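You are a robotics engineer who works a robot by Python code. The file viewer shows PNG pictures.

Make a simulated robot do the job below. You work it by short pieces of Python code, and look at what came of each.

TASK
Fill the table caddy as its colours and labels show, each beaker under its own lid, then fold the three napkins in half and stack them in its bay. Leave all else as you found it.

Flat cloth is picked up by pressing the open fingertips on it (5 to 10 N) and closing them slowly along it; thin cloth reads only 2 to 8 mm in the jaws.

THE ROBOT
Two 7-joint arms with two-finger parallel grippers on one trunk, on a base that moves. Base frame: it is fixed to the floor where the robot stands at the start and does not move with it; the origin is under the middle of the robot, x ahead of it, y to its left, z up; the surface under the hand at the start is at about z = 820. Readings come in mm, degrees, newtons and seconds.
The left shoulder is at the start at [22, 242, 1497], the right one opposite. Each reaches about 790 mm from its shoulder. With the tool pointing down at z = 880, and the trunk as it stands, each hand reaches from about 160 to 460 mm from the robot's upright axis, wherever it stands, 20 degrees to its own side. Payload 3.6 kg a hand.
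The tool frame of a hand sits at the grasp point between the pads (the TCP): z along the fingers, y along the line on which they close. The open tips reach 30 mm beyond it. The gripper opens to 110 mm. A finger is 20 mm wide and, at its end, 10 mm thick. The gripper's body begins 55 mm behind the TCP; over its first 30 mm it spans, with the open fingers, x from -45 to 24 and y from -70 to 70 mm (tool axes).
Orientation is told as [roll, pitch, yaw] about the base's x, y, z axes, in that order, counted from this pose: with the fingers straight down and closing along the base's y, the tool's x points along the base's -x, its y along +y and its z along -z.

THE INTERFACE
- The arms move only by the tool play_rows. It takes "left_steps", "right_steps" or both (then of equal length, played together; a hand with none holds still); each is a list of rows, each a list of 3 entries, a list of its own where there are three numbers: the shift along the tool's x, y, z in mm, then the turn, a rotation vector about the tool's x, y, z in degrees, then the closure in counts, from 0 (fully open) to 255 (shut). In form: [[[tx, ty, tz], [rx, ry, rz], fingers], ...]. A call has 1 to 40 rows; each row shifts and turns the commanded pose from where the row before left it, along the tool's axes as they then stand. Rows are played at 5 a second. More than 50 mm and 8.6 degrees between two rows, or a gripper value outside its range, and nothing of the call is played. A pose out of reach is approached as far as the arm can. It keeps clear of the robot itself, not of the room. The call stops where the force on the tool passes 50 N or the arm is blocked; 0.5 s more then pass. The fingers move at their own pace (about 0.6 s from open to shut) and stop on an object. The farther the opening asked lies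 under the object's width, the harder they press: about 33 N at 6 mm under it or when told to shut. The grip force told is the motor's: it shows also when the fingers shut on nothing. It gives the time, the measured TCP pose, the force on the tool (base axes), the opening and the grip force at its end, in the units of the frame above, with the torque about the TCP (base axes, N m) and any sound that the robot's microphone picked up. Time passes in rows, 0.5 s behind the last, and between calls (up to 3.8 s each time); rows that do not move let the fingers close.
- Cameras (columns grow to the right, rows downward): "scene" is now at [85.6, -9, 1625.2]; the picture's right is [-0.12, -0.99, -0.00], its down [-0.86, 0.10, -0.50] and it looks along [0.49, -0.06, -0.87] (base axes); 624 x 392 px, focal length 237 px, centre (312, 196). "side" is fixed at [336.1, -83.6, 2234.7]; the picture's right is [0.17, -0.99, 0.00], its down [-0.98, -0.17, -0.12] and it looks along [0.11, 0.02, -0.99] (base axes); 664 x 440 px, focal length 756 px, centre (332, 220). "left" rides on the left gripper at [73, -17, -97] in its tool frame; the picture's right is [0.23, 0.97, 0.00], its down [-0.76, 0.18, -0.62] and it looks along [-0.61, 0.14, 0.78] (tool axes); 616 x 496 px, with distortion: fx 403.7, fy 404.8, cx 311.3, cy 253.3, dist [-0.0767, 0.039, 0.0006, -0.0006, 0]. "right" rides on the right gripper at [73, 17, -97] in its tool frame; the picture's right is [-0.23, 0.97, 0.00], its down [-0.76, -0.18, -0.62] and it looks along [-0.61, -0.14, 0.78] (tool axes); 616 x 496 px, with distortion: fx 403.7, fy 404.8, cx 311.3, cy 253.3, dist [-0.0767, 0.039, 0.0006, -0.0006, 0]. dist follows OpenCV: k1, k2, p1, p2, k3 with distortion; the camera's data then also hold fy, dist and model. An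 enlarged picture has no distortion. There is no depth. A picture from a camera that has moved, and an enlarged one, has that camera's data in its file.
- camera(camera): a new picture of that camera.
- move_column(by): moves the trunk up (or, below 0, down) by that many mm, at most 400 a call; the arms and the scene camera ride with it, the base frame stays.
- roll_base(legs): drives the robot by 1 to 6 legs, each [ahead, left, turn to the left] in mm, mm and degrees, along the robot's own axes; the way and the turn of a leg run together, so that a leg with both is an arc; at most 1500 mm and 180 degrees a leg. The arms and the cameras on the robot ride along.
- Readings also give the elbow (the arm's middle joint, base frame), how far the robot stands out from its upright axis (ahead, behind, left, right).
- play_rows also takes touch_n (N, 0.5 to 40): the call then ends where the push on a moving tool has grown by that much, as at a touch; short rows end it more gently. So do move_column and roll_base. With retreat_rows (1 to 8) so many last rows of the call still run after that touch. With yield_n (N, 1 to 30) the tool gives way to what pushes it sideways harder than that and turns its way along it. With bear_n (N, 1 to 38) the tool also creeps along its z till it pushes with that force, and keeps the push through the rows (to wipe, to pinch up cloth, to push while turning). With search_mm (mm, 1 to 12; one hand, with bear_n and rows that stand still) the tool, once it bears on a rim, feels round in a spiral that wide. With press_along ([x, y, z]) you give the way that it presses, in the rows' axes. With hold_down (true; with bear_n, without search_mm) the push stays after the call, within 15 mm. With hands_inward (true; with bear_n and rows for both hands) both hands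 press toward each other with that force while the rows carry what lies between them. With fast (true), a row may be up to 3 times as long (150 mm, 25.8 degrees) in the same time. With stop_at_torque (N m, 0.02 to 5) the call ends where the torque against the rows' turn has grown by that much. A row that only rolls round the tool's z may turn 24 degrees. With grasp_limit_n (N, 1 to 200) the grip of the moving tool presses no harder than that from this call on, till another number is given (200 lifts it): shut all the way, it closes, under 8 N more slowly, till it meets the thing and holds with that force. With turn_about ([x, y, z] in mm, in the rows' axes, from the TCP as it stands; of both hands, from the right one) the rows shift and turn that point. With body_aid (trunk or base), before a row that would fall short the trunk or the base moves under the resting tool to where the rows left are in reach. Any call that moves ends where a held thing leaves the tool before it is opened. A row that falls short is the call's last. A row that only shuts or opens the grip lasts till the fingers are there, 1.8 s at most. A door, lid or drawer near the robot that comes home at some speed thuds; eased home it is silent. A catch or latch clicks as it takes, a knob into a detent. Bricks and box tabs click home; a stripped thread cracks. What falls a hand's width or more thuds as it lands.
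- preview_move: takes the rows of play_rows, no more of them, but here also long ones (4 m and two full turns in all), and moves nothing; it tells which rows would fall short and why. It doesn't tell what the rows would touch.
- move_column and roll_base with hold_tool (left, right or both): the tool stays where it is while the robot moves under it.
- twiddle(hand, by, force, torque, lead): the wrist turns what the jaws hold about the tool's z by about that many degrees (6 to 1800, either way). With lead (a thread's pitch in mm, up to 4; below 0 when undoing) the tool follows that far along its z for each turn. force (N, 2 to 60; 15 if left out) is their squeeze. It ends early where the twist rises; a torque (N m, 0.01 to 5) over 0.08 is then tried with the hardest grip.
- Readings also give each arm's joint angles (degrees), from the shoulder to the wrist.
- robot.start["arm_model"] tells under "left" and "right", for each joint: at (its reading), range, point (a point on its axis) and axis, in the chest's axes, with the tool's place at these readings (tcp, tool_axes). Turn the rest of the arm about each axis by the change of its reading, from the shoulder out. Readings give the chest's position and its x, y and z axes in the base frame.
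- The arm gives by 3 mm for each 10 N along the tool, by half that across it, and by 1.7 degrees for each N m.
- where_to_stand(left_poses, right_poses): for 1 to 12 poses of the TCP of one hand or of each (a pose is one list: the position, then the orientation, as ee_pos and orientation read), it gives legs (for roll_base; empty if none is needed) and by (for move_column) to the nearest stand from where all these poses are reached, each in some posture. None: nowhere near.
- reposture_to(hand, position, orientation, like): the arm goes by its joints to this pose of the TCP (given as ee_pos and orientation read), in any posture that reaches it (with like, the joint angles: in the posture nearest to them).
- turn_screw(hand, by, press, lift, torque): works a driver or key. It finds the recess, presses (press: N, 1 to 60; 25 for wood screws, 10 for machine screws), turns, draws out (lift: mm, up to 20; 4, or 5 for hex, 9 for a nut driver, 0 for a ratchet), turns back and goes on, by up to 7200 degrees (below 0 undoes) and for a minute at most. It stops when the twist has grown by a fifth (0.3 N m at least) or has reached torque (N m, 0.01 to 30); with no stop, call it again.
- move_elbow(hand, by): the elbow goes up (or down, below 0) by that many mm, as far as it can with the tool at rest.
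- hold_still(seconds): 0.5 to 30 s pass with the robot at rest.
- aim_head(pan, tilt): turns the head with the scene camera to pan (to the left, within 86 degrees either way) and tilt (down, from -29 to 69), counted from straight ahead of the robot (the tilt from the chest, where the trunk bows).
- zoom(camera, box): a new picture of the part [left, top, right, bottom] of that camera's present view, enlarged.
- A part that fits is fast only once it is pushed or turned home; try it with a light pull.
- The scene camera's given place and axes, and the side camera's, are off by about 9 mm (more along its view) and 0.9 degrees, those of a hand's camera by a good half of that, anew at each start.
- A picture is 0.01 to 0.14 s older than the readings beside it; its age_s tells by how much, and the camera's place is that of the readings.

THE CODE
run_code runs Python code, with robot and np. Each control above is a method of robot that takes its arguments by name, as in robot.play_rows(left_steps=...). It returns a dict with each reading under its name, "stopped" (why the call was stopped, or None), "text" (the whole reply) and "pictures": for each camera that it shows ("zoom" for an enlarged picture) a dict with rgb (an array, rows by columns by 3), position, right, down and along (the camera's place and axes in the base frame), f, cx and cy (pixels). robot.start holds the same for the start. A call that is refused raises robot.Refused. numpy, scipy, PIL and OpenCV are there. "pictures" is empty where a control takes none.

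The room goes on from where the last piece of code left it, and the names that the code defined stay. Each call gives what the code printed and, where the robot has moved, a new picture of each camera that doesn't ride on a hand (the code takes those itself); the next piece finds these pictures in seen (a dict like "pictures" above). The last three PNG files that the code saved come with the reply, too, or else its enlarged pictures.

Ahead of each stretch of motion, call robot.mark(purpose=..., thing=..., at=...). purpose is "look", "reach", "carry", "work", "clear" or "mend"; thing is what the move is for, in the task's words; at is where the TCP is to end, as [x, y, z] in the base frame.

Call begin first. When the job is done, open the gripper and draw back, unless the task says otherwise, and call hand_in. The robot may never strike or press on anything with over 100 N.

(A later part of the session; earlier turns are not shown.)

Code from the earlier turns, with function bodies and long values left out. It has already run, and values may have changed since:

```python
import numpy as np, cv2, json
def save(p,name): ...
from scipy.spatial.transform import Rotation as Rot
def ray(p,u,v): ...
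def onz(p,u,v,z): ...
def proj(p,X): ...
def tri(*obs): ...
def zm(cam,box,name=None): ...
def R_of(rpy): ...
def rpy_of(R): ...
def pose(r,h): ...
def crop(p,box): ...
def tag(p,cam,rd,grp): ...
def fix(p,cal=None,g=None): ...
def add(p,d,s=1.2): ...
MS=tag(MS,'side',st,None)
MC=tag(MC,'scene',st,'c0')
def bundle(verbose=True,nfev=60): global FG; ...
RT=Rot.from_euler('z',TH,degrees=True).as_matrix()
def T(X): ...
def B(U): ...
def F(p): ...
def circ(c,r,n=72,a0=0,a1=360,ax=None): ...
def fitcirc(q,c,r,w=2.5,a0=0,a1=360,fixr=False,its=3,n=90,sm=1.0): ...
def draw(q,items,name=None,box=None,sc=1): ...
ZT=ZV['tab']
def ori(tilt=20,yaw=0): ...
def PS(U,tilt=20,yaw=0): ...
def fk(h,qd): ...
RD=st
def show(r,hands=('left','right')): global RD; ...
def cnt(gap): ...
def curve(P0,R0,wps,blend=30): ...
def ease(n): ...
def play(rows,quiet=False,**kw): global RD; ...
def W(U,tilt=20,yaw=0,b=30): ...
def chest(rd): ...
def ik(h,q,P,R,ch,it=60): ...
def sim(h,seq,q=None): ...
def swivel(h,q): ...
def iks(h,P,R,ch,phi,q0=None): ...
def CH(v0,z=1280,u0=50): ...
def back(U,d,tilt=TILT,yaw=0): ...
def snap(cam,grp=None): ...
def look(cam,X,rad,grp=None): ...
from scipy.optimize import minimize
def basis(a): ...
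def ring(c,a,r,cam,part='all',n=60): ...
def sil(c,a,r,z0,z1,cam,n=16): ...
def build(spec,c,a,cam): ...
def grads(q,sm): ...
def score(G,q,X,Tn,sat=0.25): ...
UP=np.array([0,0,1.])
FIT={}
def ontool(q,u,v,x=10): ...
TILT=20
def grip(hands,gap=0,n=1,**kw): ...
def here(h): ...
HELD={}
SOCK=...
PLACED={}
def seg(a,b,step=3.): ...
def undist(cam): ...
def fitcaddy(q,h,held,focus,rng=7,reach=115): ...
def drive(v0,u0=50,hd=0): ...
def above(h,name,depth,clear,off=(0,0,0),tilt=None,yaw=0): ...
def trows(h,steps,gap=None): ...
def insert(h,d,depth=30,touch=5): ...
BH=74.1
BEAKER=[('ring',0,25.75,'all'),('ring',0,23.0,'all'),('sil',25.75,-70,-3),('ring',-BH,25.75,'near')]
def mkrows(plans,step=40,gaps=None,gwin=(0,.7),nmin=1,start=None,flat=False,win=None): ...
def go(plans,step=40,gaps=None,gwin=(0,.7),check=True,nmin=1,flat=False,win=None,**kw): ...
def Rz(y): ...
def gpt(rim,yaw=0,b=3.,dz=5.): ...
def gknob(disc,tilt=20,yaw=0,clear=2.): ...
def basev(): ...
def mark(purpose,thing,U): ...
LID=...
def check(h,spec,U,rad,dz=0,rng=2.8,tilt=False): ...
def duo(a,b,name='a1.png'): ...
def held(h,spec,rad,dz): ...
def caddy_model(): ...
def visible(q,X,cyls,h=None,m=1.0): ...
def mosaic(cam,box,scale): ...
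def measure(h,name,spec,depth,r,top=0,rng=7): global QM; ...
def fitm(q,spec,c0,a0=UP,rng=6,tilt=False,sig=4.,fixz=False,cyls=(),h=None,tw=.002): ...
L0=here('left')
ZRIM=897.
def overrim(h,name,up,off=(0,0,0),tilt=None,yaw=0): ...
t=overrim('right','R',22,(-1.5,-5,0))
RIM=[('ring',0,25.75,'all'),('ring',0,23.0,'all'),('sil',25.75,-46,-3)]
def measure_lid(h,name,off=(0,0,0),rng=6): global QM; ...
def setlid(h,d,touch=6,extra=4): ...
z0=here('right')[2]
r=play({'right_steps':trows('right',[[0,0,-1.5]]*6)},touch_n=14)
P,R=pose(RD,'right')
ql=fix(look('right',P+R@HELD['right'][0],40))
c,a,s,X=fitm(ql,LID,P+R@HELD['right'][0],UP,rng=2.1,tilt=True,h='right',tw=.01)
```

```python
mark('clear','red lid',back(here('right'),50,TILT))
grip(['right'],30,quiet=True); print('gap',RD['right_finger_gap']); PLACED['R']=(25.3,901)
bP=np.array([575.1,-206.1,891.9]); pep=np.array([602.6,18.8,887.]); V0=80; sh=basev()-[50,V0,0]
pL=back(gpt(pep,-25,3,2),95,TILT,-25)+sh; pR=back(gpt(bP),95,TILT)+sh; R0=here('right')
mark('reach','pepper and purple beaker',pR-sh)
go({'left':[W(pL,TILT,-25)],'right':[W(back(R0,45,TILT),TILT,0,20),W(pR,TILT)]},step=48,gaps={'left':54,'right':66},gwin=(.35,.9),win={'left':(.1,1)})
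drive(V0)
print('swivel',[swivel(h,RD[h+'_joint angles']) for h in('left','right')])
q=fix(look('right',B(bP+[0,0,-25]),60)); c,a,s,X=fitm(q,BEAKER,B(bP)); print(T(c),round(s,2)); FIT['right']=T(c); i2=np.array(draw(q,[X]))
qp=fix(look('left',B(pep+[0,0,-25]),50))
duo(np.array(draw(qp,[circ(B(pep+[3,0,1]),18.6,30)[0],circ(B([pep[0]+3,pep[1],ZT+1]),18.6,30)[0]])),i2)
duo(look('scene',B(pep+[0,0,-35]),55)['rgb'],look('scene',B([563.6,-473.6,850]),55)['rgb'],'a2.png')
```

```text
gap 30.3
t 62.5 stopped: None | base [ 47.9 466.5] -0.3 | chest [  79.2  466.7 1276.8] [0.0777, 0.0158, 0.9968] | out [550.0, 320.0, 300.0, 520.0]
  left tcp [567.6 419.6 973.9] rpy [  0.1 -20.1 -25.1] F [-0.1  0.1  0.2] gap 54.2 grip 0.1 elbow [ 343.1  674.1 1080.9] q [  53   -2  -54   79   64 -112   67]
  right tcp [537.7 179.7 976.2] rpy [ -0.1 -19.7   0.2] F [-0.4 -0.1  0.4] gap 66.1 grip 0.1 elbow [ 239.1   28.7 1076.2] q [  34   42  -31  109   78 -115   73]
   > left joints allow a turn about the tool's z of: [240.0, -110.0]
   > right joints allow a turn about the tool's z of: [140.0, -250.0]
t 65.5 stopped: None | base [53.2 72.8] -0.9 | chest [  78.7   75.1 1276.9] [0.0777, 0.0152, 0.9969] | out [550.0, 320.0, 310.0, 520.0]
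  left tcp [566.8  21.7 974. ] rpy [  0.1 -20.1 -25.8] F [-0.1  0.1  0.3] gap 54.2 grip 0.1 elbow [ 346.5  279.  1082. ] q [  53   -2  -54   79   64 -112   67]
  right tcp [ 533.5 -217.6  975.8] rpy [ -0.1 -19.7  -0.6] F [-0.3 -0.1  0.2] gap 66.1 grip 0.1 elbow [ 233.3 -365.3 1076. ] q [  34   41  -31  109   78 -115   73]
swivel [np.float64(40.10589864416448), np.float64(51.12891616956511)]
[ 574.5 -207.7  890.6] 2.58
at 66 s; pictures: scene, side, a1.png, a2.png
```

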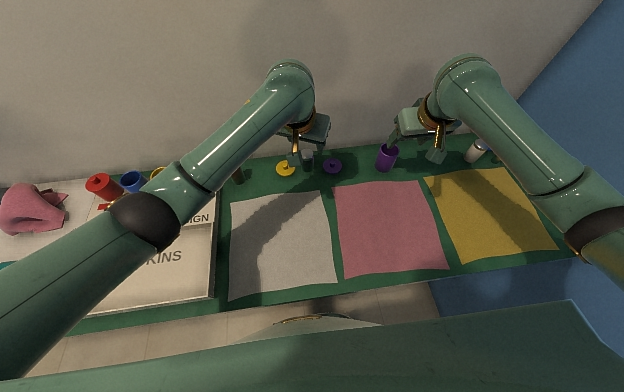

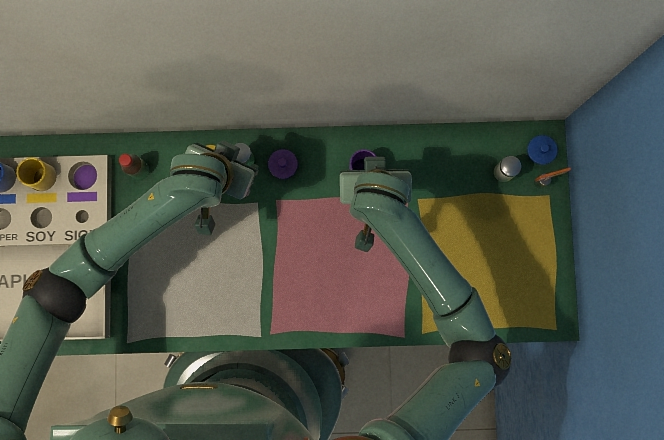

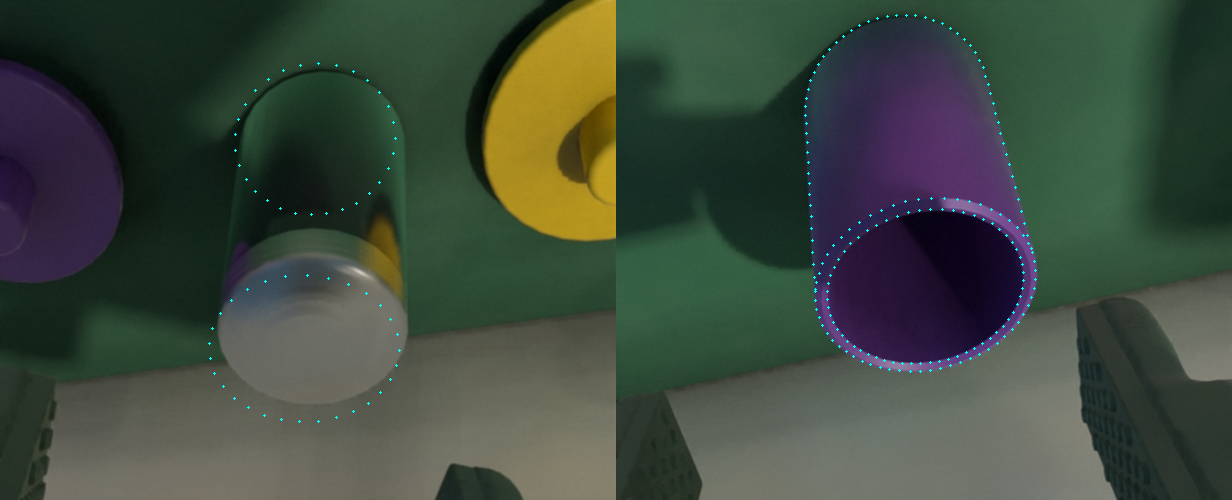

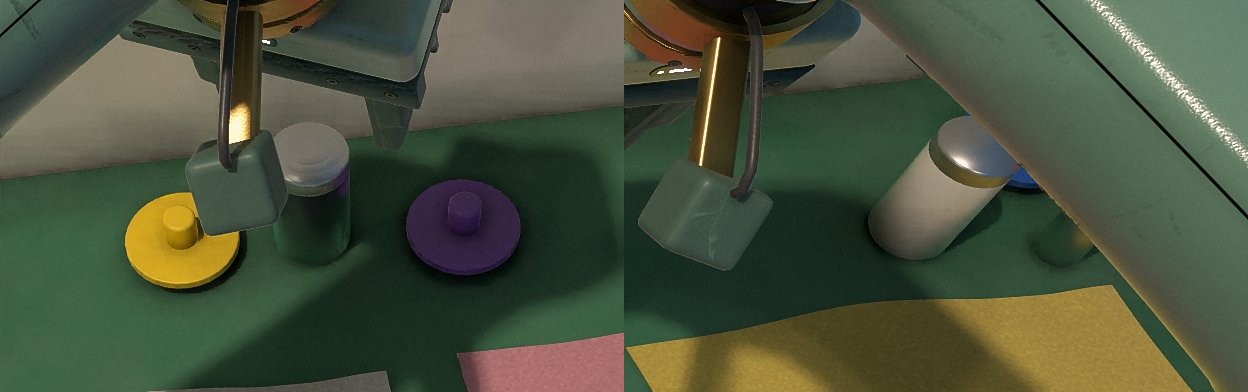

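```python
RS=18.75
c,a,s,X=fitm(qp,[('ring',.6,RS-.15,'near'),('sil',RS,3,60)],B([605,20,818]),rng=4.2); print('foot',T(c),s)
G=grads(qp,1.3); cam=qp['position']
for part,rr in(((-70,70),RS),('far',RS),('far',RS-1.5)):
    sc=[(round(score(G,qp,*build([('ring',z,rr,part)],c,UP,cam)),2),z) for z in np.arange(48,74,.5)]
    print(part,rr,[x for i,x in enumerate(sc[1:-1],1) if x[0]>=sc[i-1][0] and x[0]>=sc[i+1][0] and x[0]>1.2])
draw(qp,[X],'a1.png',sc=2)
```

```text
foot [604.2  20.7 823.6] 2.3968430405509364
(-70, 70) 18.75 [(1.41, np.float64(48.5)), (2.66, np.float64(53.5)), (2.32, np.float64(60.5)), (2.22, np.float64(62.0)), (2.22, np.float64(62.5))]
far 18.75 [(2.38, np.float64(60.5))]
far 17.25 [(1.74, np.float64(62.5))]
at 66 s; pictures: a1.png
```

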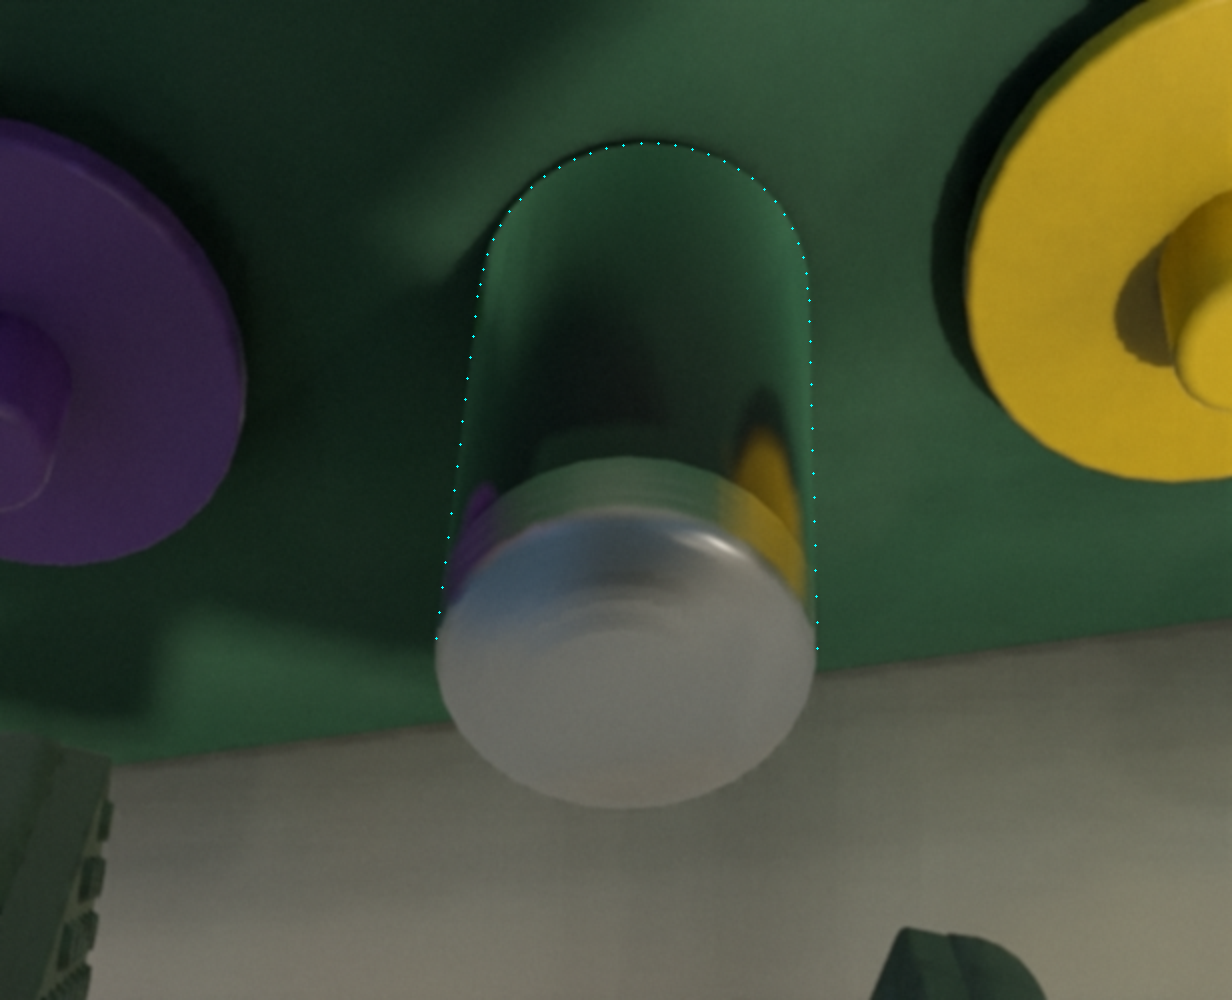

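```python
def cropat(q,X,n):
    u,v=proj(q,X); return crop(q,[max(0,u-n),max(0,v-n),u+n,v+n])
def joint(qs,specf,x0,steps,U):
    Gs=[[grads(q,sm) for q in qs] for sm in(2.,1.1)]; x=np.array(x0,float)
    for G in Gs:
        def f(x):
            c=B([x[0],x[1],ZT]); return -sum(score(g,q,*build(specf(x),c,UP,q['position'])) for g,q in zip(G,qs))
        for _ in range(2):
            o=minimize(f,x,method='Nelder-Mead',options=dict(initial_simplex=np.vstack([x,x+np.diag(steps)]),xatol=.01,fatol=1e-4,maxfev=1500)); x=o.x
    return x,-o.fun/len(qs),[np.array(draw(q,[build(specf(x),B([x[0],x[1],ZT]),UP,q['position'])[0]],sc=2.5)) for q in qs]
sf=lambda x:[('ring',x[3],x[2],'near'),('sil',x[2],4,58),('ring',x[4],x[2],'near'),('ring',x[5],x[2],'far')]
qs=[cropat(F(MS),B([563.6,-473.6,855]),100),cropat(F(MC),B([563.6,-473.6,855]),100)]
x,s,ims=joint(qs,sf,[564.5,-475,18.8,1,57,64],[.7,.7,.3,1.5,1.5,1.5],None)
with np.printoptions(precision=2): print('salt',x,s)
duo(*ims); SALT=x
qs=[cropat(F(MS),B([602.6,18.8,855]),100)]
x,s,ims=joint(qs,lambda y:sf([0,0,y[2],SALT[3],SALT[4],SALT[5]]),[603.5,19.5,18.8],[.7,.7,.3],None)
with np.printoptions(precision=2): print('pepper',x,s)
```

```text
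salt [ 564.31 -474.51   19.02    3.97   57.5    64.43] 3.0426566104180024
pepper [604.57  19.51  18.35] 2.4915103114606207
at 66 s; pictures: a1.png
```

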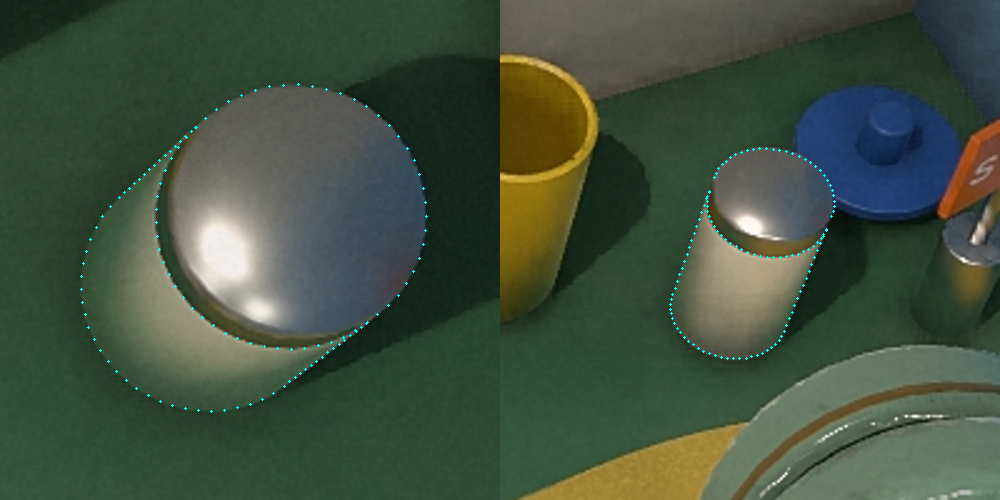

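```python
SH=64.4; RS=18.95
SHAKER=[('ring',-60.5,RS,'near'),('sil',RS,-58,-2),('ring',-6.9,RS,'near'),('ring',0,RS,'far')]
c,a,s,X=fitm(qp,SHAKER,B([605,20.5,883]),rng=2.8); print(T(c),s); FIT['left']=T(c)
tL=gpt(FIT['left'],-25,6,-3); tR=gpt(FIT['right'],0,3,6)
mark('reach','pepper and purple beaker',tL)
go({'left':[W(back(tL,50,TILT,-25),TILT,-25,15),W(tL,TILT,-25)],'right':[W(back(tR,50,TILT),TILT,0,15),W(tR,TILT)]},step=22)
def check(h,spec,U,rad,dz=0,rng=2.8,tilt=False):
    q=fix(look(h,B(np.array(U)+[0,0,dz]),rad)); c,a,s,X=fitm(q,spec,B(U),rng=rng,tilt=tilt,h=h); P,R=pose(RD,h)
    HELD[h]=(R.T@(c-P),R.T@a); print(h,T(c),'score %.2f'%s,'in tool',HELD[h][0],'lean',np.degrees(T(a)[:2])); return np.array(draw(q,[X]))
duo(check('left',SHAKER,FIT['left'],55,-25),check('right',BEAKER,FIT['right'],65,-25))
```

```text
[605.8  20.3 882.3] 2.419049209722978
t 67.3 stopped: None | base [53.3 73.1] -0.9 | chest [  79.    74.8 1276.9] [0.078, 0.0147, 0.9968] | out [580.0, 320.0, 300.0, 480.0]
  left tcp [600.7  22.2 885.2] rpy [  0.2 -20.  -25.3] F [-0.1  0.3  0.4] gap 54.2 grip 0.0 elbow [ 342.3  259.4 1082. ] q [ 53  -5 -57  57  53 -87  51]
  right tcp [ 571.2 -207.6  884.1] rpy [ -0.2 -20.1   0. ] F [-0.4 -0.1  0.7] gap 66.1 grip 0.3 elbow [ 241.6 -325.3 1048.1] q [ 33  33 -35  90  61 -95  57]
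   > left joints allow a turn about the tool's z of: [230.0, -130.0]
   > right joints allow a turn about the tool's z of: [150.0, -240.0]
left [606.4  19.5 882. ] score 2.30 in tool [-4.8 -0.1  5.1] lean [0. 0.]
right [ 574.4 -207.3  890.3] score 2.71 in tool [-5.1  0.2 -4.8] lean [0. 0.]
at 67 s; pictures: scene, side, a1.png
```

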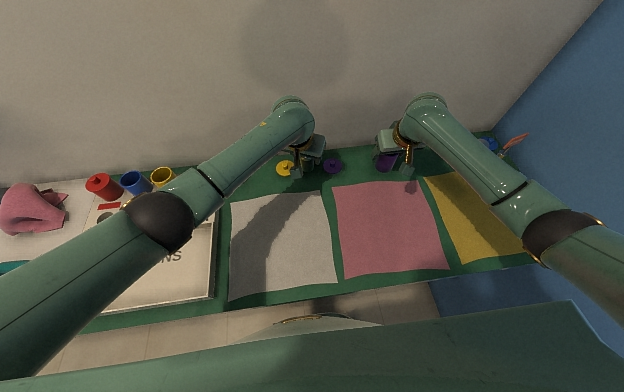

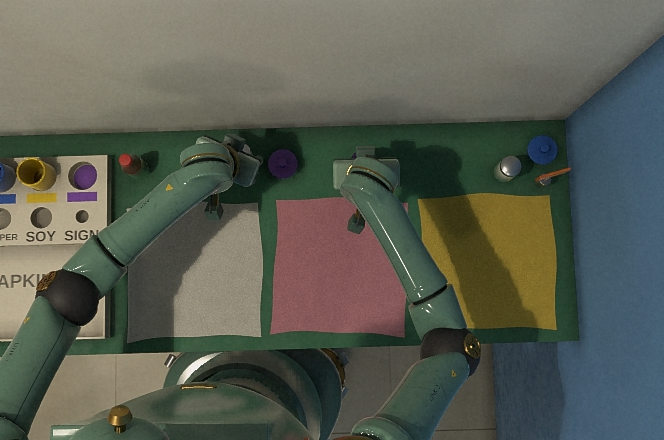

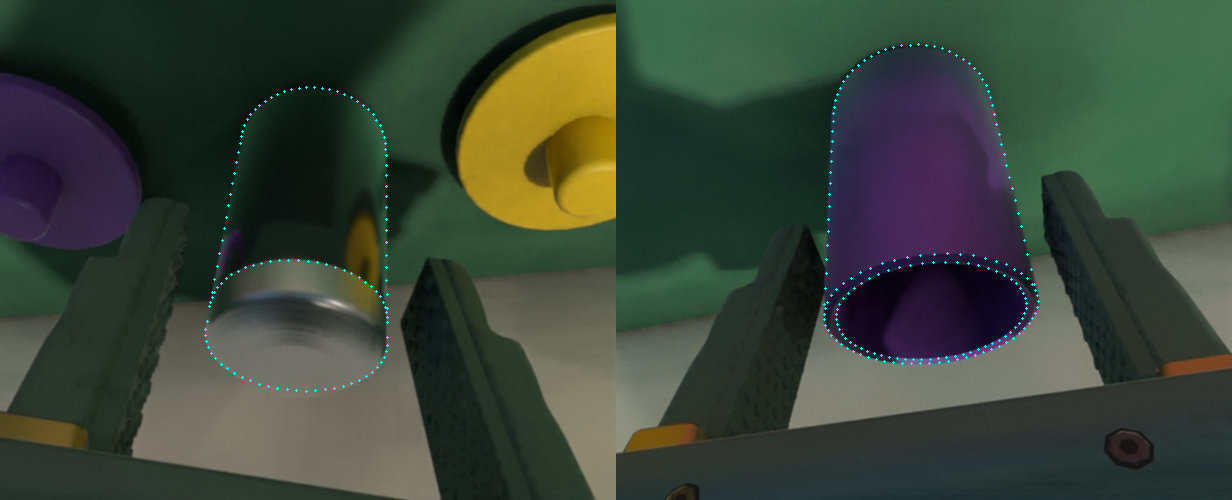

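```python
r=grip(['left','right'],0,grasp_limit_n=22)
assert 32<r['left_finger_gap']<41 and 45<r['right_finger_gap']<56
V0=330; sh=np.array([50,V0,0])-basev(); L0,R0=here('left'),here('right')
mark('carry','pepper and purple beaker',[573,316,1000])
go({'left':[W(L0+[-8,4,65],TILT,-22,35),W(np.array([494,474,965])-sh,TILT)],'right':[W(R0+[0,0,95],TILT,0,50),W(np.array([573,316,998])-sh,TILT)]},step=38)
drive(V0)
duo(held('left',SHAKER,55,-25),held('right',BEAKER,65,-25),'a3.png')
tl=above('left','pepper',SH,8,(2,-3,2.5)); tr=above('right','P',BH,9,(-1.5,-5,0))
mark('carry','pepper and purple beaker',tl)
go({'left':[W(tl+[0,0,25],TILT,0,12),W(tl,TILT)],'right':[W(tr+[0,0,40],TILT,0,15),W(tr,TILT)]},step=28)
dl=measure('left','pepper',SHAKER,SH,19,top=6); import shutil; shutil.copy('a1.png','a2.png')
dr=measure('right','P',BEAKER,BH,26)
```

```text
t 68.5 stopped: None | base [53.3 73.1] -0.9 | chest [  79.    74.8 1276.9] [0.078, 0.0147, 0.9968] | out [580.0, 320.0, 300.0, 480.0]
  left tcp [601.   22.7 885.5] rpy [  0.1 -19.9 -25.3] F [-0.1  0.1  0.3] gap 37.1 grip 19.5 elbow [ 342.3  259.4 1082. ] q [ 53  -5 -57  57  53 -87  51]
  right tcp [ 571.  -208.   884.6] rpy [ -0.2 -19.9   0.1] F [-0.5 -0.4  0.4] gap 51.3 grip 19.5 elbow [ 241.4 -325.  1048.9] q [ 33  33 -34  90  61 -96  57]
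   > left joints allow a turn about the tool's z of: [230.0, -130.0]
   > right joints allow a turn about the tool's z of: [150.0, -240.0]
t 71.4 stopped: None | base [53.3 73.1] -0.9 | chest [  78.8   75.2 1276.9] [0.0779, 0.015, 0.9969] | out [550.0, 320.0, 430.0, 310.0]
  left tcp [496.1 216.5 964.6] rpy [ -0.1 -20.1   0.3] F [ 0.   0.  -1.1] gap 37.1 grip 19.8 elbow [ 266.   426.6 1032. ] q [  34   25  -42  116   74 -132   99]
  right tcp [576.1  59.3 998.9] rpy [  0.3 -20.3  -0.2] F [-0.5 -0.3 -0.5] gap 51.3 grip 19.7 elbow [ 339.6 -154.6 1081. ] q [  53    1  -50   85   67 -127   95]
   > left joints allow a turn about the tool's z of: [280.0, -100.0]
   > right joints allow a turn about the tool's z of: [90.0, -270.0]
t 73.5 stopped: None | base [ 48.1 327.2] -0.6 | chest [  76.7  325.5 1276.8] [0.0777, 0.0154, 0.9969] | out [550.0, 320.0, 430.0, 310.0]
  left tcp [491.7 472.3 964.8] rpy [ -0.1 -20.1   0.9] F [ 0.1  0.1 -0.9] gap 37.1 grip 19.3 elbow [ 258.4  680.5 1031.9] q [  34   25  -42  116   74 -132   99]
  right tcp [574.2 315.3 998.9] rpy [  0.3 -20.3   0.5] F [-0.3 -0.1  0. ] gap 51.3 grip 20.0 elbow [ 340.3   98.5 1081.1] q [  53    1  -50   85   67 -127   95]
left [496.9 472.  962.9] score 2.61 in tool [-4.2 -0.4  3.6] lean [-0.8  0.1]
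right [ 577.4  315.7 1005.5] score 2.80 in tool [-5.2  0.3 -5.1] lean [-0.1 -0.2]
t 74.7 stopped: None | base [ 48.  326.8] -0.6 | chest [  76.7  325.7 1276.8] [0.0777, 0.0159, 0.9969] | out [550.0, 320.0, 430.0, 310.0]
  left tcp [495.2 471.9 922.9] rpy [  0.  -20.    0.1] F [-0.2  0.1 -0.8] gap 37.1 grip 19.7 elbow [ 245.5  681.4 1023.9] q [  31   25  -44  111   64 -120   90]
  right tcp [571.8 316.9 922.4] rpy [  0.1 -20.2   0.1] F [-0.6 -0.1  0.2] gap 51.3 grip 19.4 elbow [ 323.1   95.  1061.1] q [  48    2  -55   78   56 -110   88]
   > left joints allow a turn about the tool's z of: [280.0, -110.0]
   > right joints allow a turn about the tool's z of: [100.0, -270.0]
left pepper held score 2.90 in tool [-4.3 -0.6  3.5] | caddy score 3.09 n 493 socket [501.3 470.6 848.4] rot [0.2 0.4 0.5] | foot->socket [ 0.3 -0.9 -8.3] lean vs caddy [-1.   0.1]
right P held score 2.74 in tool [-5.2  0.3 -5.3] | caddy score 3.08 n 127 socket [574.8 317.  846.2] rot [-0.6  0.2 -0. ] | foot->socket [-0.  -0.4 -8.9] lean vs caddy [-0.2 -0.8]
at 75 s; pictures: scene, side, a3.png, a2.png, a1.png
```

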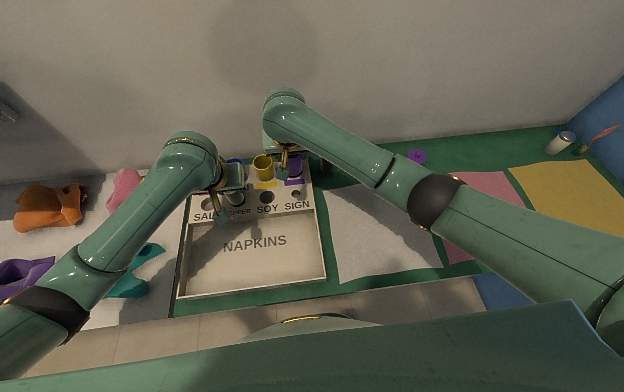

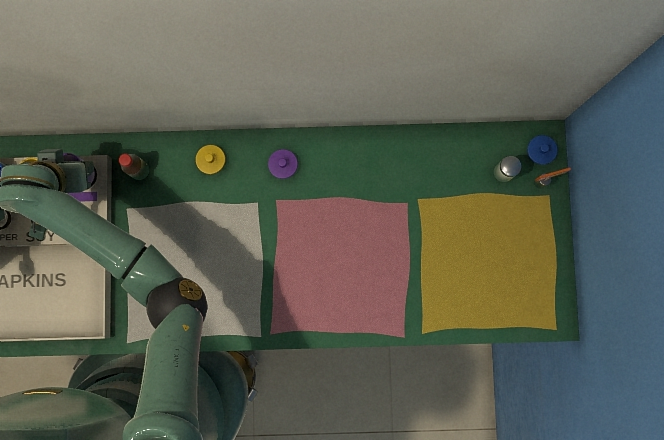

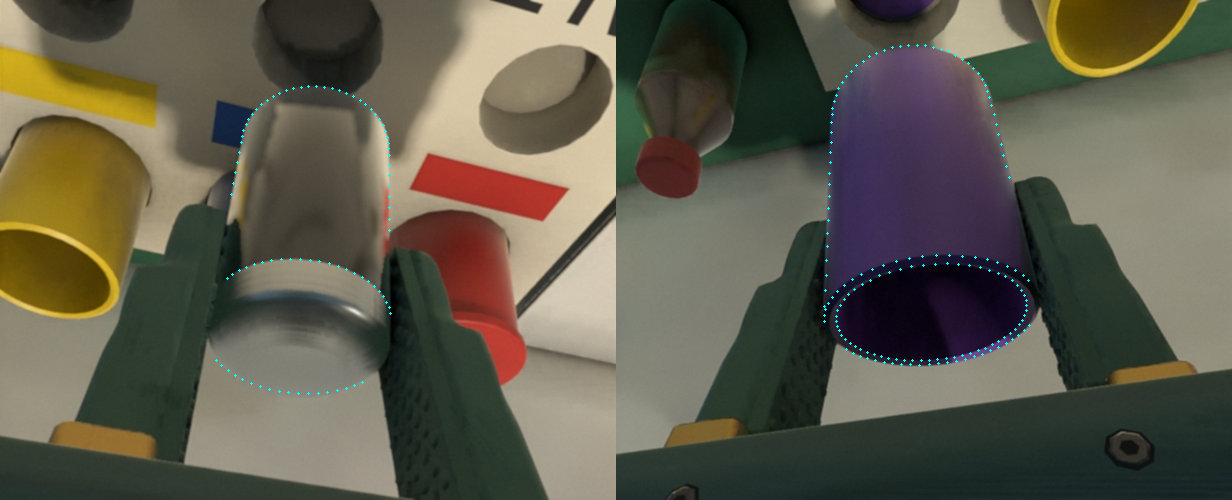

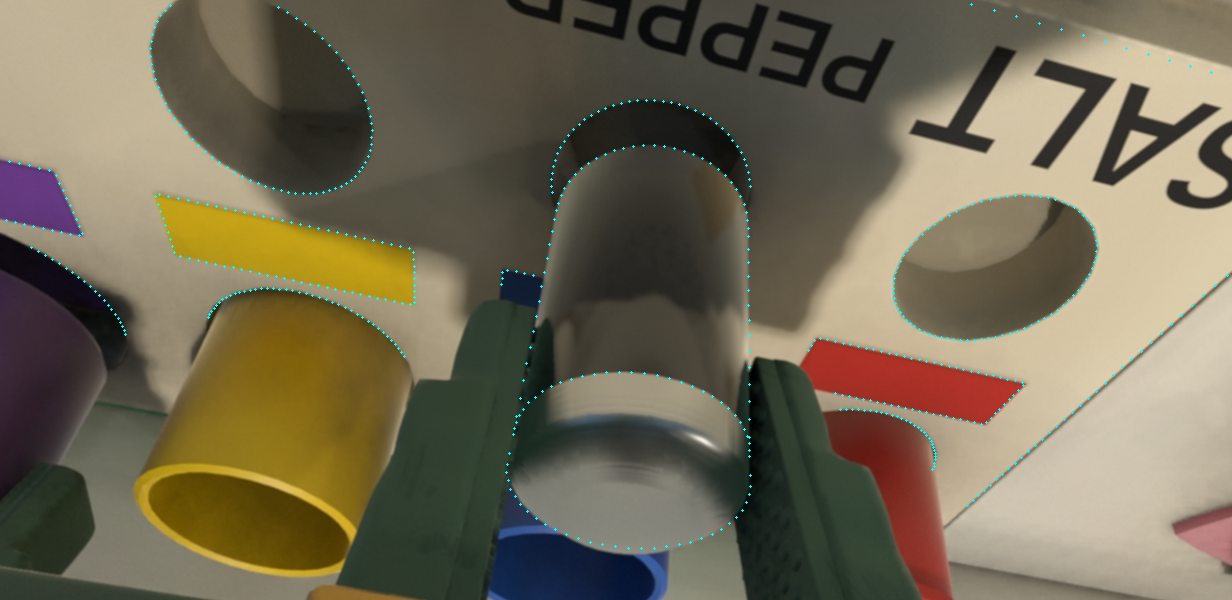

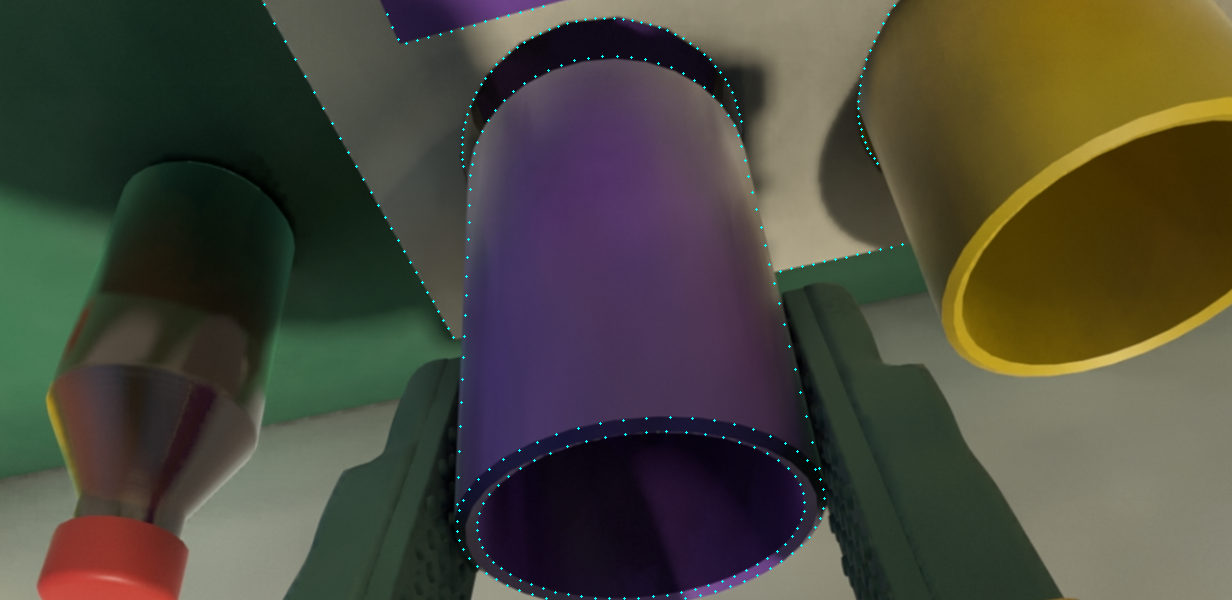

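```python
def isteps(d,depth,n=1,m1=3,m2=6):
    lat=np.array([d[0],d[1],0]); clear=-d[2]; dz0=float(np.clip(clear-7,0,2.*n))
    return [lat/n+[0,0,-dz0/n]]*n+[[0,0,-(clear-dz0)/m1]]*m1+[[0,0,-depth/m2]]*m2
L0,R0=here('left'),here('right')
mark('carry','pepper and purple beaker',L0+dl+[0,0,-23])
play({'left_steps':trows('left',isteps(dl,28)),'right_steps':trows('right',isteps(dr,28))},touch_n=6)
print('sunk',(L0+dl-here('left')),(R0+dr-here('right')))
duo(snap('left')['rgb'],snap('right')['rgb'])
```

```text
t 77.4 stopped: stopped in row 10 (left hand): the force on the tool changed by as much as was asked; the commanded pose now lies on the row's line, as far along as the tool got | base [ 48.  326.8] -0.6 | chest [  76.3  325.6 1276.7] [0.0773, 0.0158, 0.9969] | out [550.0, 320.0, 430.0, 310.0]
  left tcp [495.6 470.7 891.7] rpy [  0.  -20.1   0.1] F [ 0.6 -0.2  1.8] gap 37.1 grip 18.8 elbow [ 237.   679.5 1019.2] q [  29   25  -46  107   57 -112   85]
  right tcp [572.3 316.3 890.9] rpy [  0.1 -20.3   0.1] F [-0.2  0.   2.8] gap 51.3 grip 19.8 elbow [ 318.3   95.7 1056.1] q [  47    2  -57   74   52 -102   84]
   > left joints allow a turn about the tool's z of: [280.0, -120.0]
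   > right joints allow a turn about the tool's z of: [100.0, -270.0]
   > stopped in row 10 (left hand): the force on the tool changed by as much as was asked; the commanded pose now lies on the row's line, as far along as the tool got
sunk [-0.2  0.3 22.9] [-0.5  0.2 22.6]
at 77 s; pictures: scene, side, a1.png
```

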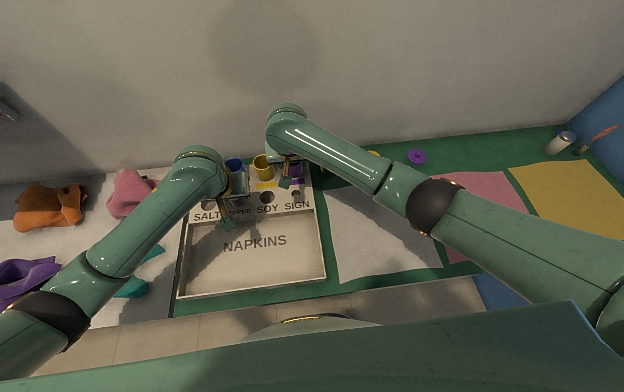

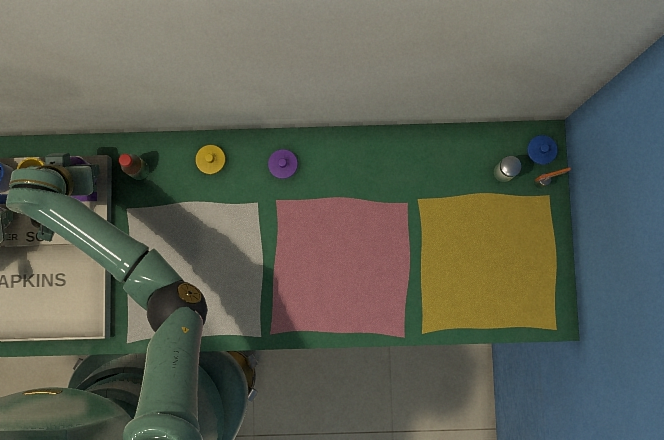

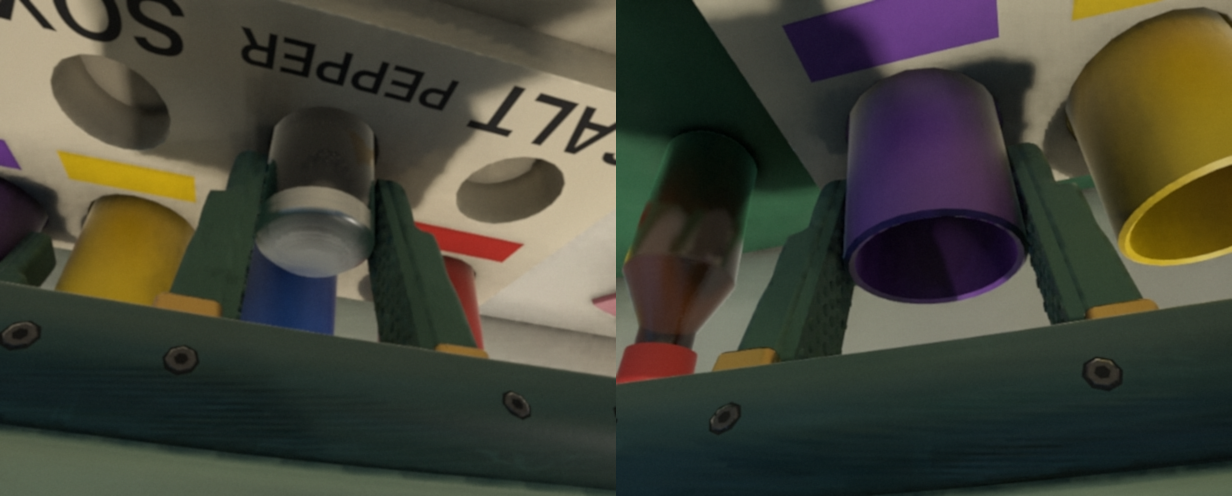

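```python
s1=cropat(F(MS),B([545,-540,900]),130); s2=cropat(F(MC),B([545,-540,890]),100)
def up(q,k):
    r=dict(q); r['rgb']=cv2.resize(q['rgb'],None,fx=k,fy=k,interpolation=cv2.INTER_CUBIC); r['f']=q['f']*k; r['cx']=q['cx']*k; r['cy']=q['cy']*k; return r
s1=up(s1,3); s2=up(s2,3.9); duo(s1['rgb'],s2['rgb'])
qs=[cropat(F(MS),B([590.4,222.4,865]),110),cropat(F(MC),B([590.4,222.4,865]),110)]
sf=lambda x:[('ring',x[3],x[2],'near'),('sil',x[2],6,56),('ring',x[4],x[2],(-110,110)),('ring',x[6],x[5],'near'),('ring',x[7],x[5]-.4,'far')]
x,s,ims=joint(qs,sf,[590.4,222.4,18.9,4,62,11.2,89,98],[.7,.7,.3,1.5,2,.3,1.5,1.5],None)
with np.printoptions(precision=2): print('soy',x,s)
duo(*ims,'a2.png')
```

```text
soy [589.65 221.96  19.09   1.25  61.05  11.17  89.91 100.73] 2.572746963174281
at 77 s; pictures: a1.png, a2.png
```

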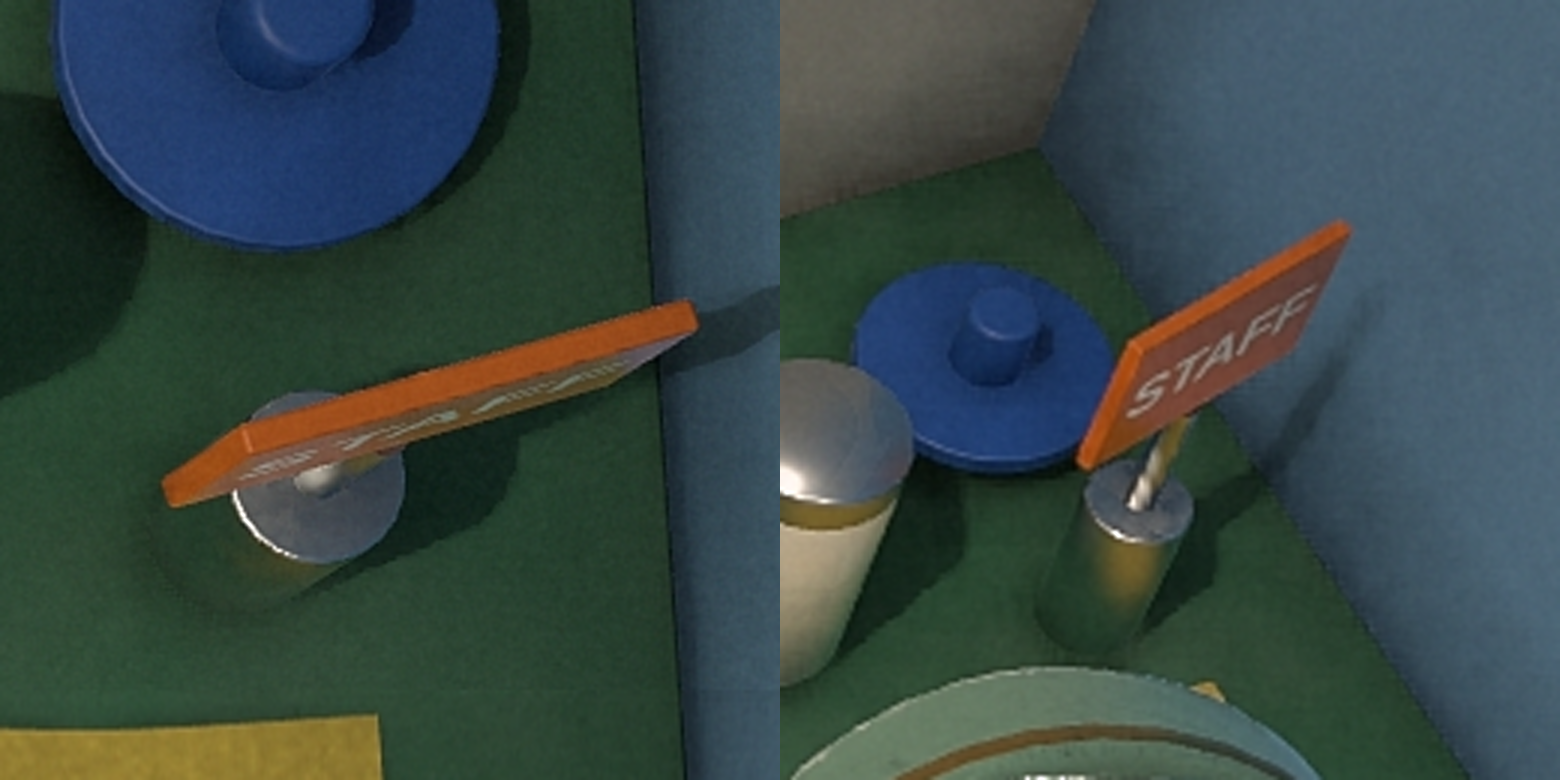

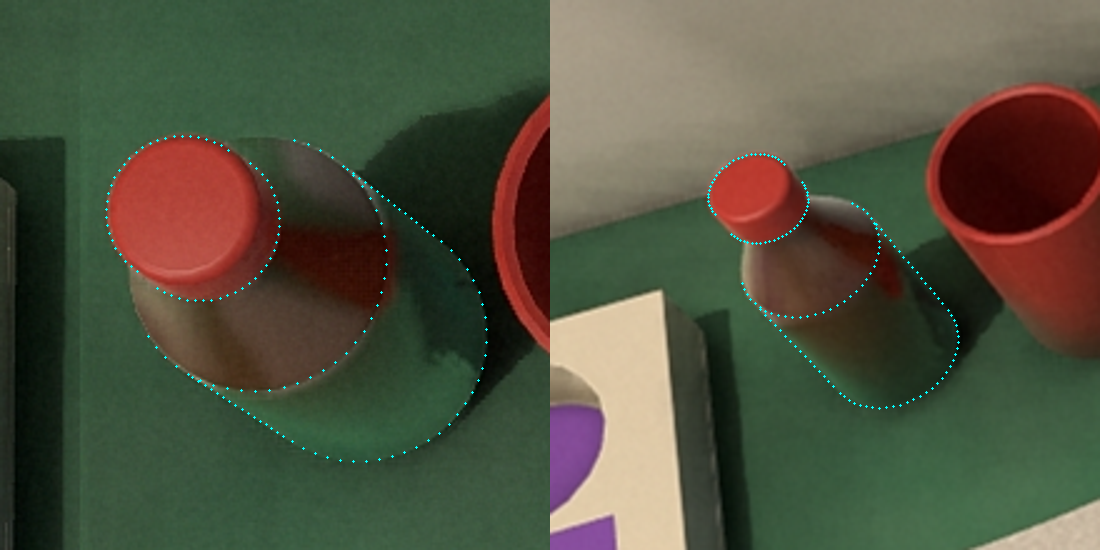

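```python
cs_={}
for n,a,b in [('TLf',(252,452),(1141-780,350)),('TRf',(698,330),(1352-780,231)),('BLf',(174,507),(1087-780,470)),('TLb',(244,423),(1130-780,338)),('TRb',(690,299),(1342-780,220)),('BRf',(607,386),(1287-780,355)),('base',(319,476),(1139-780,501))]:
    X,e=tri((s1,*a),(s2,*b)); cs_[n]=T(X); print(n,T(X),e)
print('card dir',np.degrees(np.arctan2(*(cs_['TRf']-cs_['TLf'])[[0,1]]*[1,-1])),'len',np.linalg.norm(cs_['TRf']-cs_['TLf']))
def CH(v0,u0=50):
    return (B([u0+28,v0,1276.5]),RT@Rot.from_euler('y',4.55,degrees=True).as_matrix())
for U,v0,t,y in [([564,-468,884],80,25,-90),([564,-430,970],80,25,-90),([564,-470,884],80,25,-70),([541,-535,930],40,20,-76),([541,-505,1010],40,20,-76),([499,330,940],420,20,-90),([499,330,940],420,10,-90),([499,330,1000],420,15,-90),([499,330,940],330,15,-76),([499,330,940],480,15,-90),([595,-540,865],20,30,-35),([595,-540,865],20,30,-45)]:
    for phi in(50,):
        q,e,el=iks('right',B(U),ori(t,y),CH(v0),phi,[40,30,-30,80,60,-100,100]); print(U,v0,t,y,np.round(q).astype(int),'%.1f'%e,el)
```

```text
TLf [ 534.2 -515.9  924.4] [0.3, 0.3]
TRf [ 547.2 -569.3  924.2] [0.2, 0.2]
BLf [ 533.9 -516.   888.3] [0.3, 0.3]
TLb [ 537.6 -515.2  924.4] [0.1, 0.1]
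TRb [ 550.8 -569.   923.8] [0.1, 0.1]
BRf [ 547.6 -569.6  886.6] [0.5, 0.5]
base [ 542.2 -542.6  857.4] [0.1, 0.1]
card dir 13.675859372919978 len 54.991937294390446
[564, -468, 884] 80 25 -90 [  45   39  -29   53   53 -101  119] 0.0 [ 281.  -345.2 1099.6]
[564, -430, 970] 80 25 -90 [  46   43  -28   72   70 -127  137] 0.0 [ 276.2 -362.4 1114.1]
[564, -470, 884] 80 25 -70 [ 37  42 -23  63  51 -94  98] 0.0 [ 250.9 -359.9 1087.2]
[541, -535, 930] 40 20 -76 [  37   47  -18   67   64 -106  104] 0.0 [ 239.9 -423.8 1106.2]
[541, -505, 1010] 40 20 -76 [  41   51  -19   80   79 -126  120] 0.0 [ 242.5 -436.7 1127.2]
[499, 330, 940] 420 20 -90 [  29  -23  -15   85   38 -164  172] 2.3 [ 239.5  305.3 1026.2]
[499, 330, 940] 420 10 -90 [  28  -21  -12   90   48 -164  172] 3.6 [ 237.9  295.4 1020.6]
[499, 330, 1000] 420 15 -90 [  30  -23  -13   91   40 -164  168] 42.4 [ 246.9  306.2 1031. ]
[499, 330, 940] 330 15 -76 [  34  -22  -29   76   49 -158  172] 2.3 [ 259.4  219.6 1041. ]
[499, 330, 940] 480 15 -90 [  26  -18   -7   94   41 -164  163] 3.1 [ 233.9  340.5 1012.1]
[595, -540, 865] 20 30 -35 [ 34  42 -19  58  49 -67  50] 0.0 [ 239.4 -423.  1081.5]
[595, -540, 865] 20 30 -45 [ 36  41 -22  57  45 -71  64] 0.0 [ 248.8 -417.3 1082.8]
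at 77 s; pictures: none, as the robot has not moved
```

```python
for v0 in (380,480,560,640):
  for t in (0,10):
    for phi in(50,70):
        o=[]
        for z in (935,975):
            q,e,el=iks('right',B([499,330,z]),ori(t,-90),CH(v0),phi,[40,30,-30,80,60,-100,120]); o.append(f'{np.round(q).astype(int)} e{e:.0f}')
        print(v0,t,phi,*o,el)
```

```text
380 0 50 [  28  -21  -13   89   53 -157  172] e3 [  29  -23  -11   91   54 -161  172] e24 [ 243.4  265.5 1028.6]
380 0 70 [  28  -20  -14   89   53 -156  172] e4 [  29  -23  -11   91   54 -161  172] e24 [ 243.5  265.5 1028.7]
380 10 50 [  29  -23  -16   84   43 -157  172] e4 [  30  -23  -15   87   46 -161  172] e30 [ 246.3  267.4 1031.3]
380 10 70 [  29  -23  -16   84   43 -157  172] e4 [  30  -23  -15   87   46 -161  172] e30 [ 246.5  267.4 1031.4]
480 0 50 [  26  -16   -1   97   58 -164  163] e6 [  28  -23    4  100   47 -164  155] e24 [ 239.9  358.4 1023.1]
480 0 70 [  26   -9   -8   97   68 -164  172] e12 [  28  -23    4  100   47 -164  155] e24 [ 239.9  358.4 1023. ]
480 10 50 [  26  -17   -6   95   48 -164  164] e4 [  28  -23   -1   98   38 -164  156] e18 [ 238.4  360.9 1023.4]
480 10 70 [  26  -16   -7   95   49 -164  165] e5 [  28  -23   -1   98   38 -164  156] e18 [ 238.4  360.9 1023.4]
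560 0 50 [  26    5   -6   99   82 -164  172] e16 [  27    6   -6  101   84 -164  172] e44 [ 245.2  288.6 1000.4]
560 0 70 [  26    5   -6   99   83 -164  172] e16 [  27    6   -6  101   84 -164  172] e44 [ 245.2  288.  1000.5]
560 10 50 [  26  -11    2   99   50 -164  154] e4 [  31  -23   12  103   32 -164  140] e3 [ 251.4  434.2 1027.9]
560 10 70 [  26  -11    2   99   51 -164  155] e5 [  31  -23   12  103   33 -164  140] e4 [ 251.1  433.1 1027.2]
640 0 50 [  34   40  -30   99   97 -132  168] e0 [  45   49  -42  102  106 -127  172] e1 [ 256.7  177.6 1120. ]
640 0 70 [  48   51  -53   99   99 -112  165] e0 [  52   53  -53  102  106 -118  170] e0 [ 262.3  164.5 1147.3]
640 10 50 [  52   49  -60   99   96 -119  172] e7 [  82   54  -95  102  105 -102  172] e6 [ 299.2  162.9 1229.4]
640 10 70 [  63   52  -76   99   98 -109  172] e3 [  86   54 -100  103  106  -99  172] e3 [ 302.8  164.1 1240.5]
at 77 s; pictures: none, as the robot has not moved
```

```python
mark('clear','pepper and purple beaker',back(here('right'),60,TILT))
play({'left_steps':[[[0,0,0],[0,0,0],cnt(50)]],'right_steps':[[[0,0,0],[0,0,0],cnt(61)]]},quiet=True); print(RD['left_finger_gap'],RD['right_finger_gap'])
PLACED['P']=(25.3,897); PLACED['pepper']=(18.6,893)
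soy=np.array([589.8,222.1,ZT+61]); salt=np.array([564.3,-474.5,ZT+SH]); V0=80; sh=basev()-[50,V0,0]; L0,R0=here('left'),here('right')
pL=back(gpt(soy,0,8,-8),100,TILT)+sh; pR=back(gpt(salt,-70,6,-3),95,TILT,-70)+sh
mark('reach','soy and salt',pR-sh)
go({'left':[W(back(L0,55,TILT),TILT,0,20),W(pL,TILT)],'right':[W(back(R0,70,TILT),TILT,0,20),W([550,200,975],TILT,-5,40),W(pR,TILT,-70)]},step=48,gaps={'left':54,'right':52},gwin=(.35,.9),win={'left':(0,.5)})
drive(V0)
print('swivel',[swivel(h,RD[h+'_joint angles']) for h in('left','right')])
SOY=[('ring',-59.8,19.0,'near'),('sil',19.0,-56,-2),('ring',0,19.0,(-100,100)),('ring',28.9,11.2,'near'),('ring',39.5,10.8,'far'),('sil',11.2,30,38)]
def find(h,spec,U,rad,dz,rng=6):
    q=fix(look(h,B(np.array(U)+[0,0,dz]),rad)); c,a,s,X=fitm(q,spec,B(U),rng=rng,h=h); print(h,T(c),'score %.2f'%s); FIT[h]=T(c); return np.array(draw(q,[X]))
duo(find('left',SOY,soy,62,-5),find('right',SHAKER,salt,55,-25))
```

```text
50.2 61.4
t 81.9 stopped: None | base [ 48.  326.8] -0.6 | chest [  76.7  325.2 1277.5] [0.0773, 0.0156, 0.9969] | out [560.0, 320.0, 400.0, 540.0]
  left tcp [546.4 468.9 980. ] rpy [ -0.1 -19.9   0.1] F [-0.2 -0.2  0. ] gap 53.0 grip 0.0 elbow [ 291.8  659.3 1049. ] q [  41   21  -40  105   73 -129   91]
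  right tcp [ 548.7 -191.   974.6] rpy [ -0.3 -19.8 -69.9] F [-0.4  0.3  0.2] gap 52.4 grip 0.0 elbow [ 242.9 -128.4 1099.1] q [  38   44  -16   80   70 -123  112]
   > left joints allow a turn about the tool's z of: [270.0, -110.0]
   > right joints allow a turn about the tool's z of: [150.0, -290.0]
t 84.3 stopped: None | base [47.7 84.7] -0.3 | chest [  80.3   80.7 1277.3] [0.0778, 0.0149, 0.9969] | out [560.0, 320.0, 400.0, 540.0]
  left tcp [549.8 224.2 979.9] rpy [  0.  -19.9   0.1] F [-0.1 -0.1  0.1] gap 53.0 grip 0.1 elbow [ 295.2  415.6 1048.9] q [  41   21  -40  105   73 -129   91]
  right tcp [ 552.6 -435.3  973.8] rpy [ -0.3 -19.8 -69.9] F [-0.5  0.2  0.1] gap 52.4 grip 0.0 elbow [ 246.2 -372.4 1099.1] q [  38   44  -16   80   70 -123  112]
swivel [np.float64(39.84895380348884), np.float64(45.102873857815084)]
left [592.6 219.3 878.9] score 2.36
right [ 564.8 -476.5  878.6] score 2.90
at 84 s; pictures: scene, side, a1.png
```

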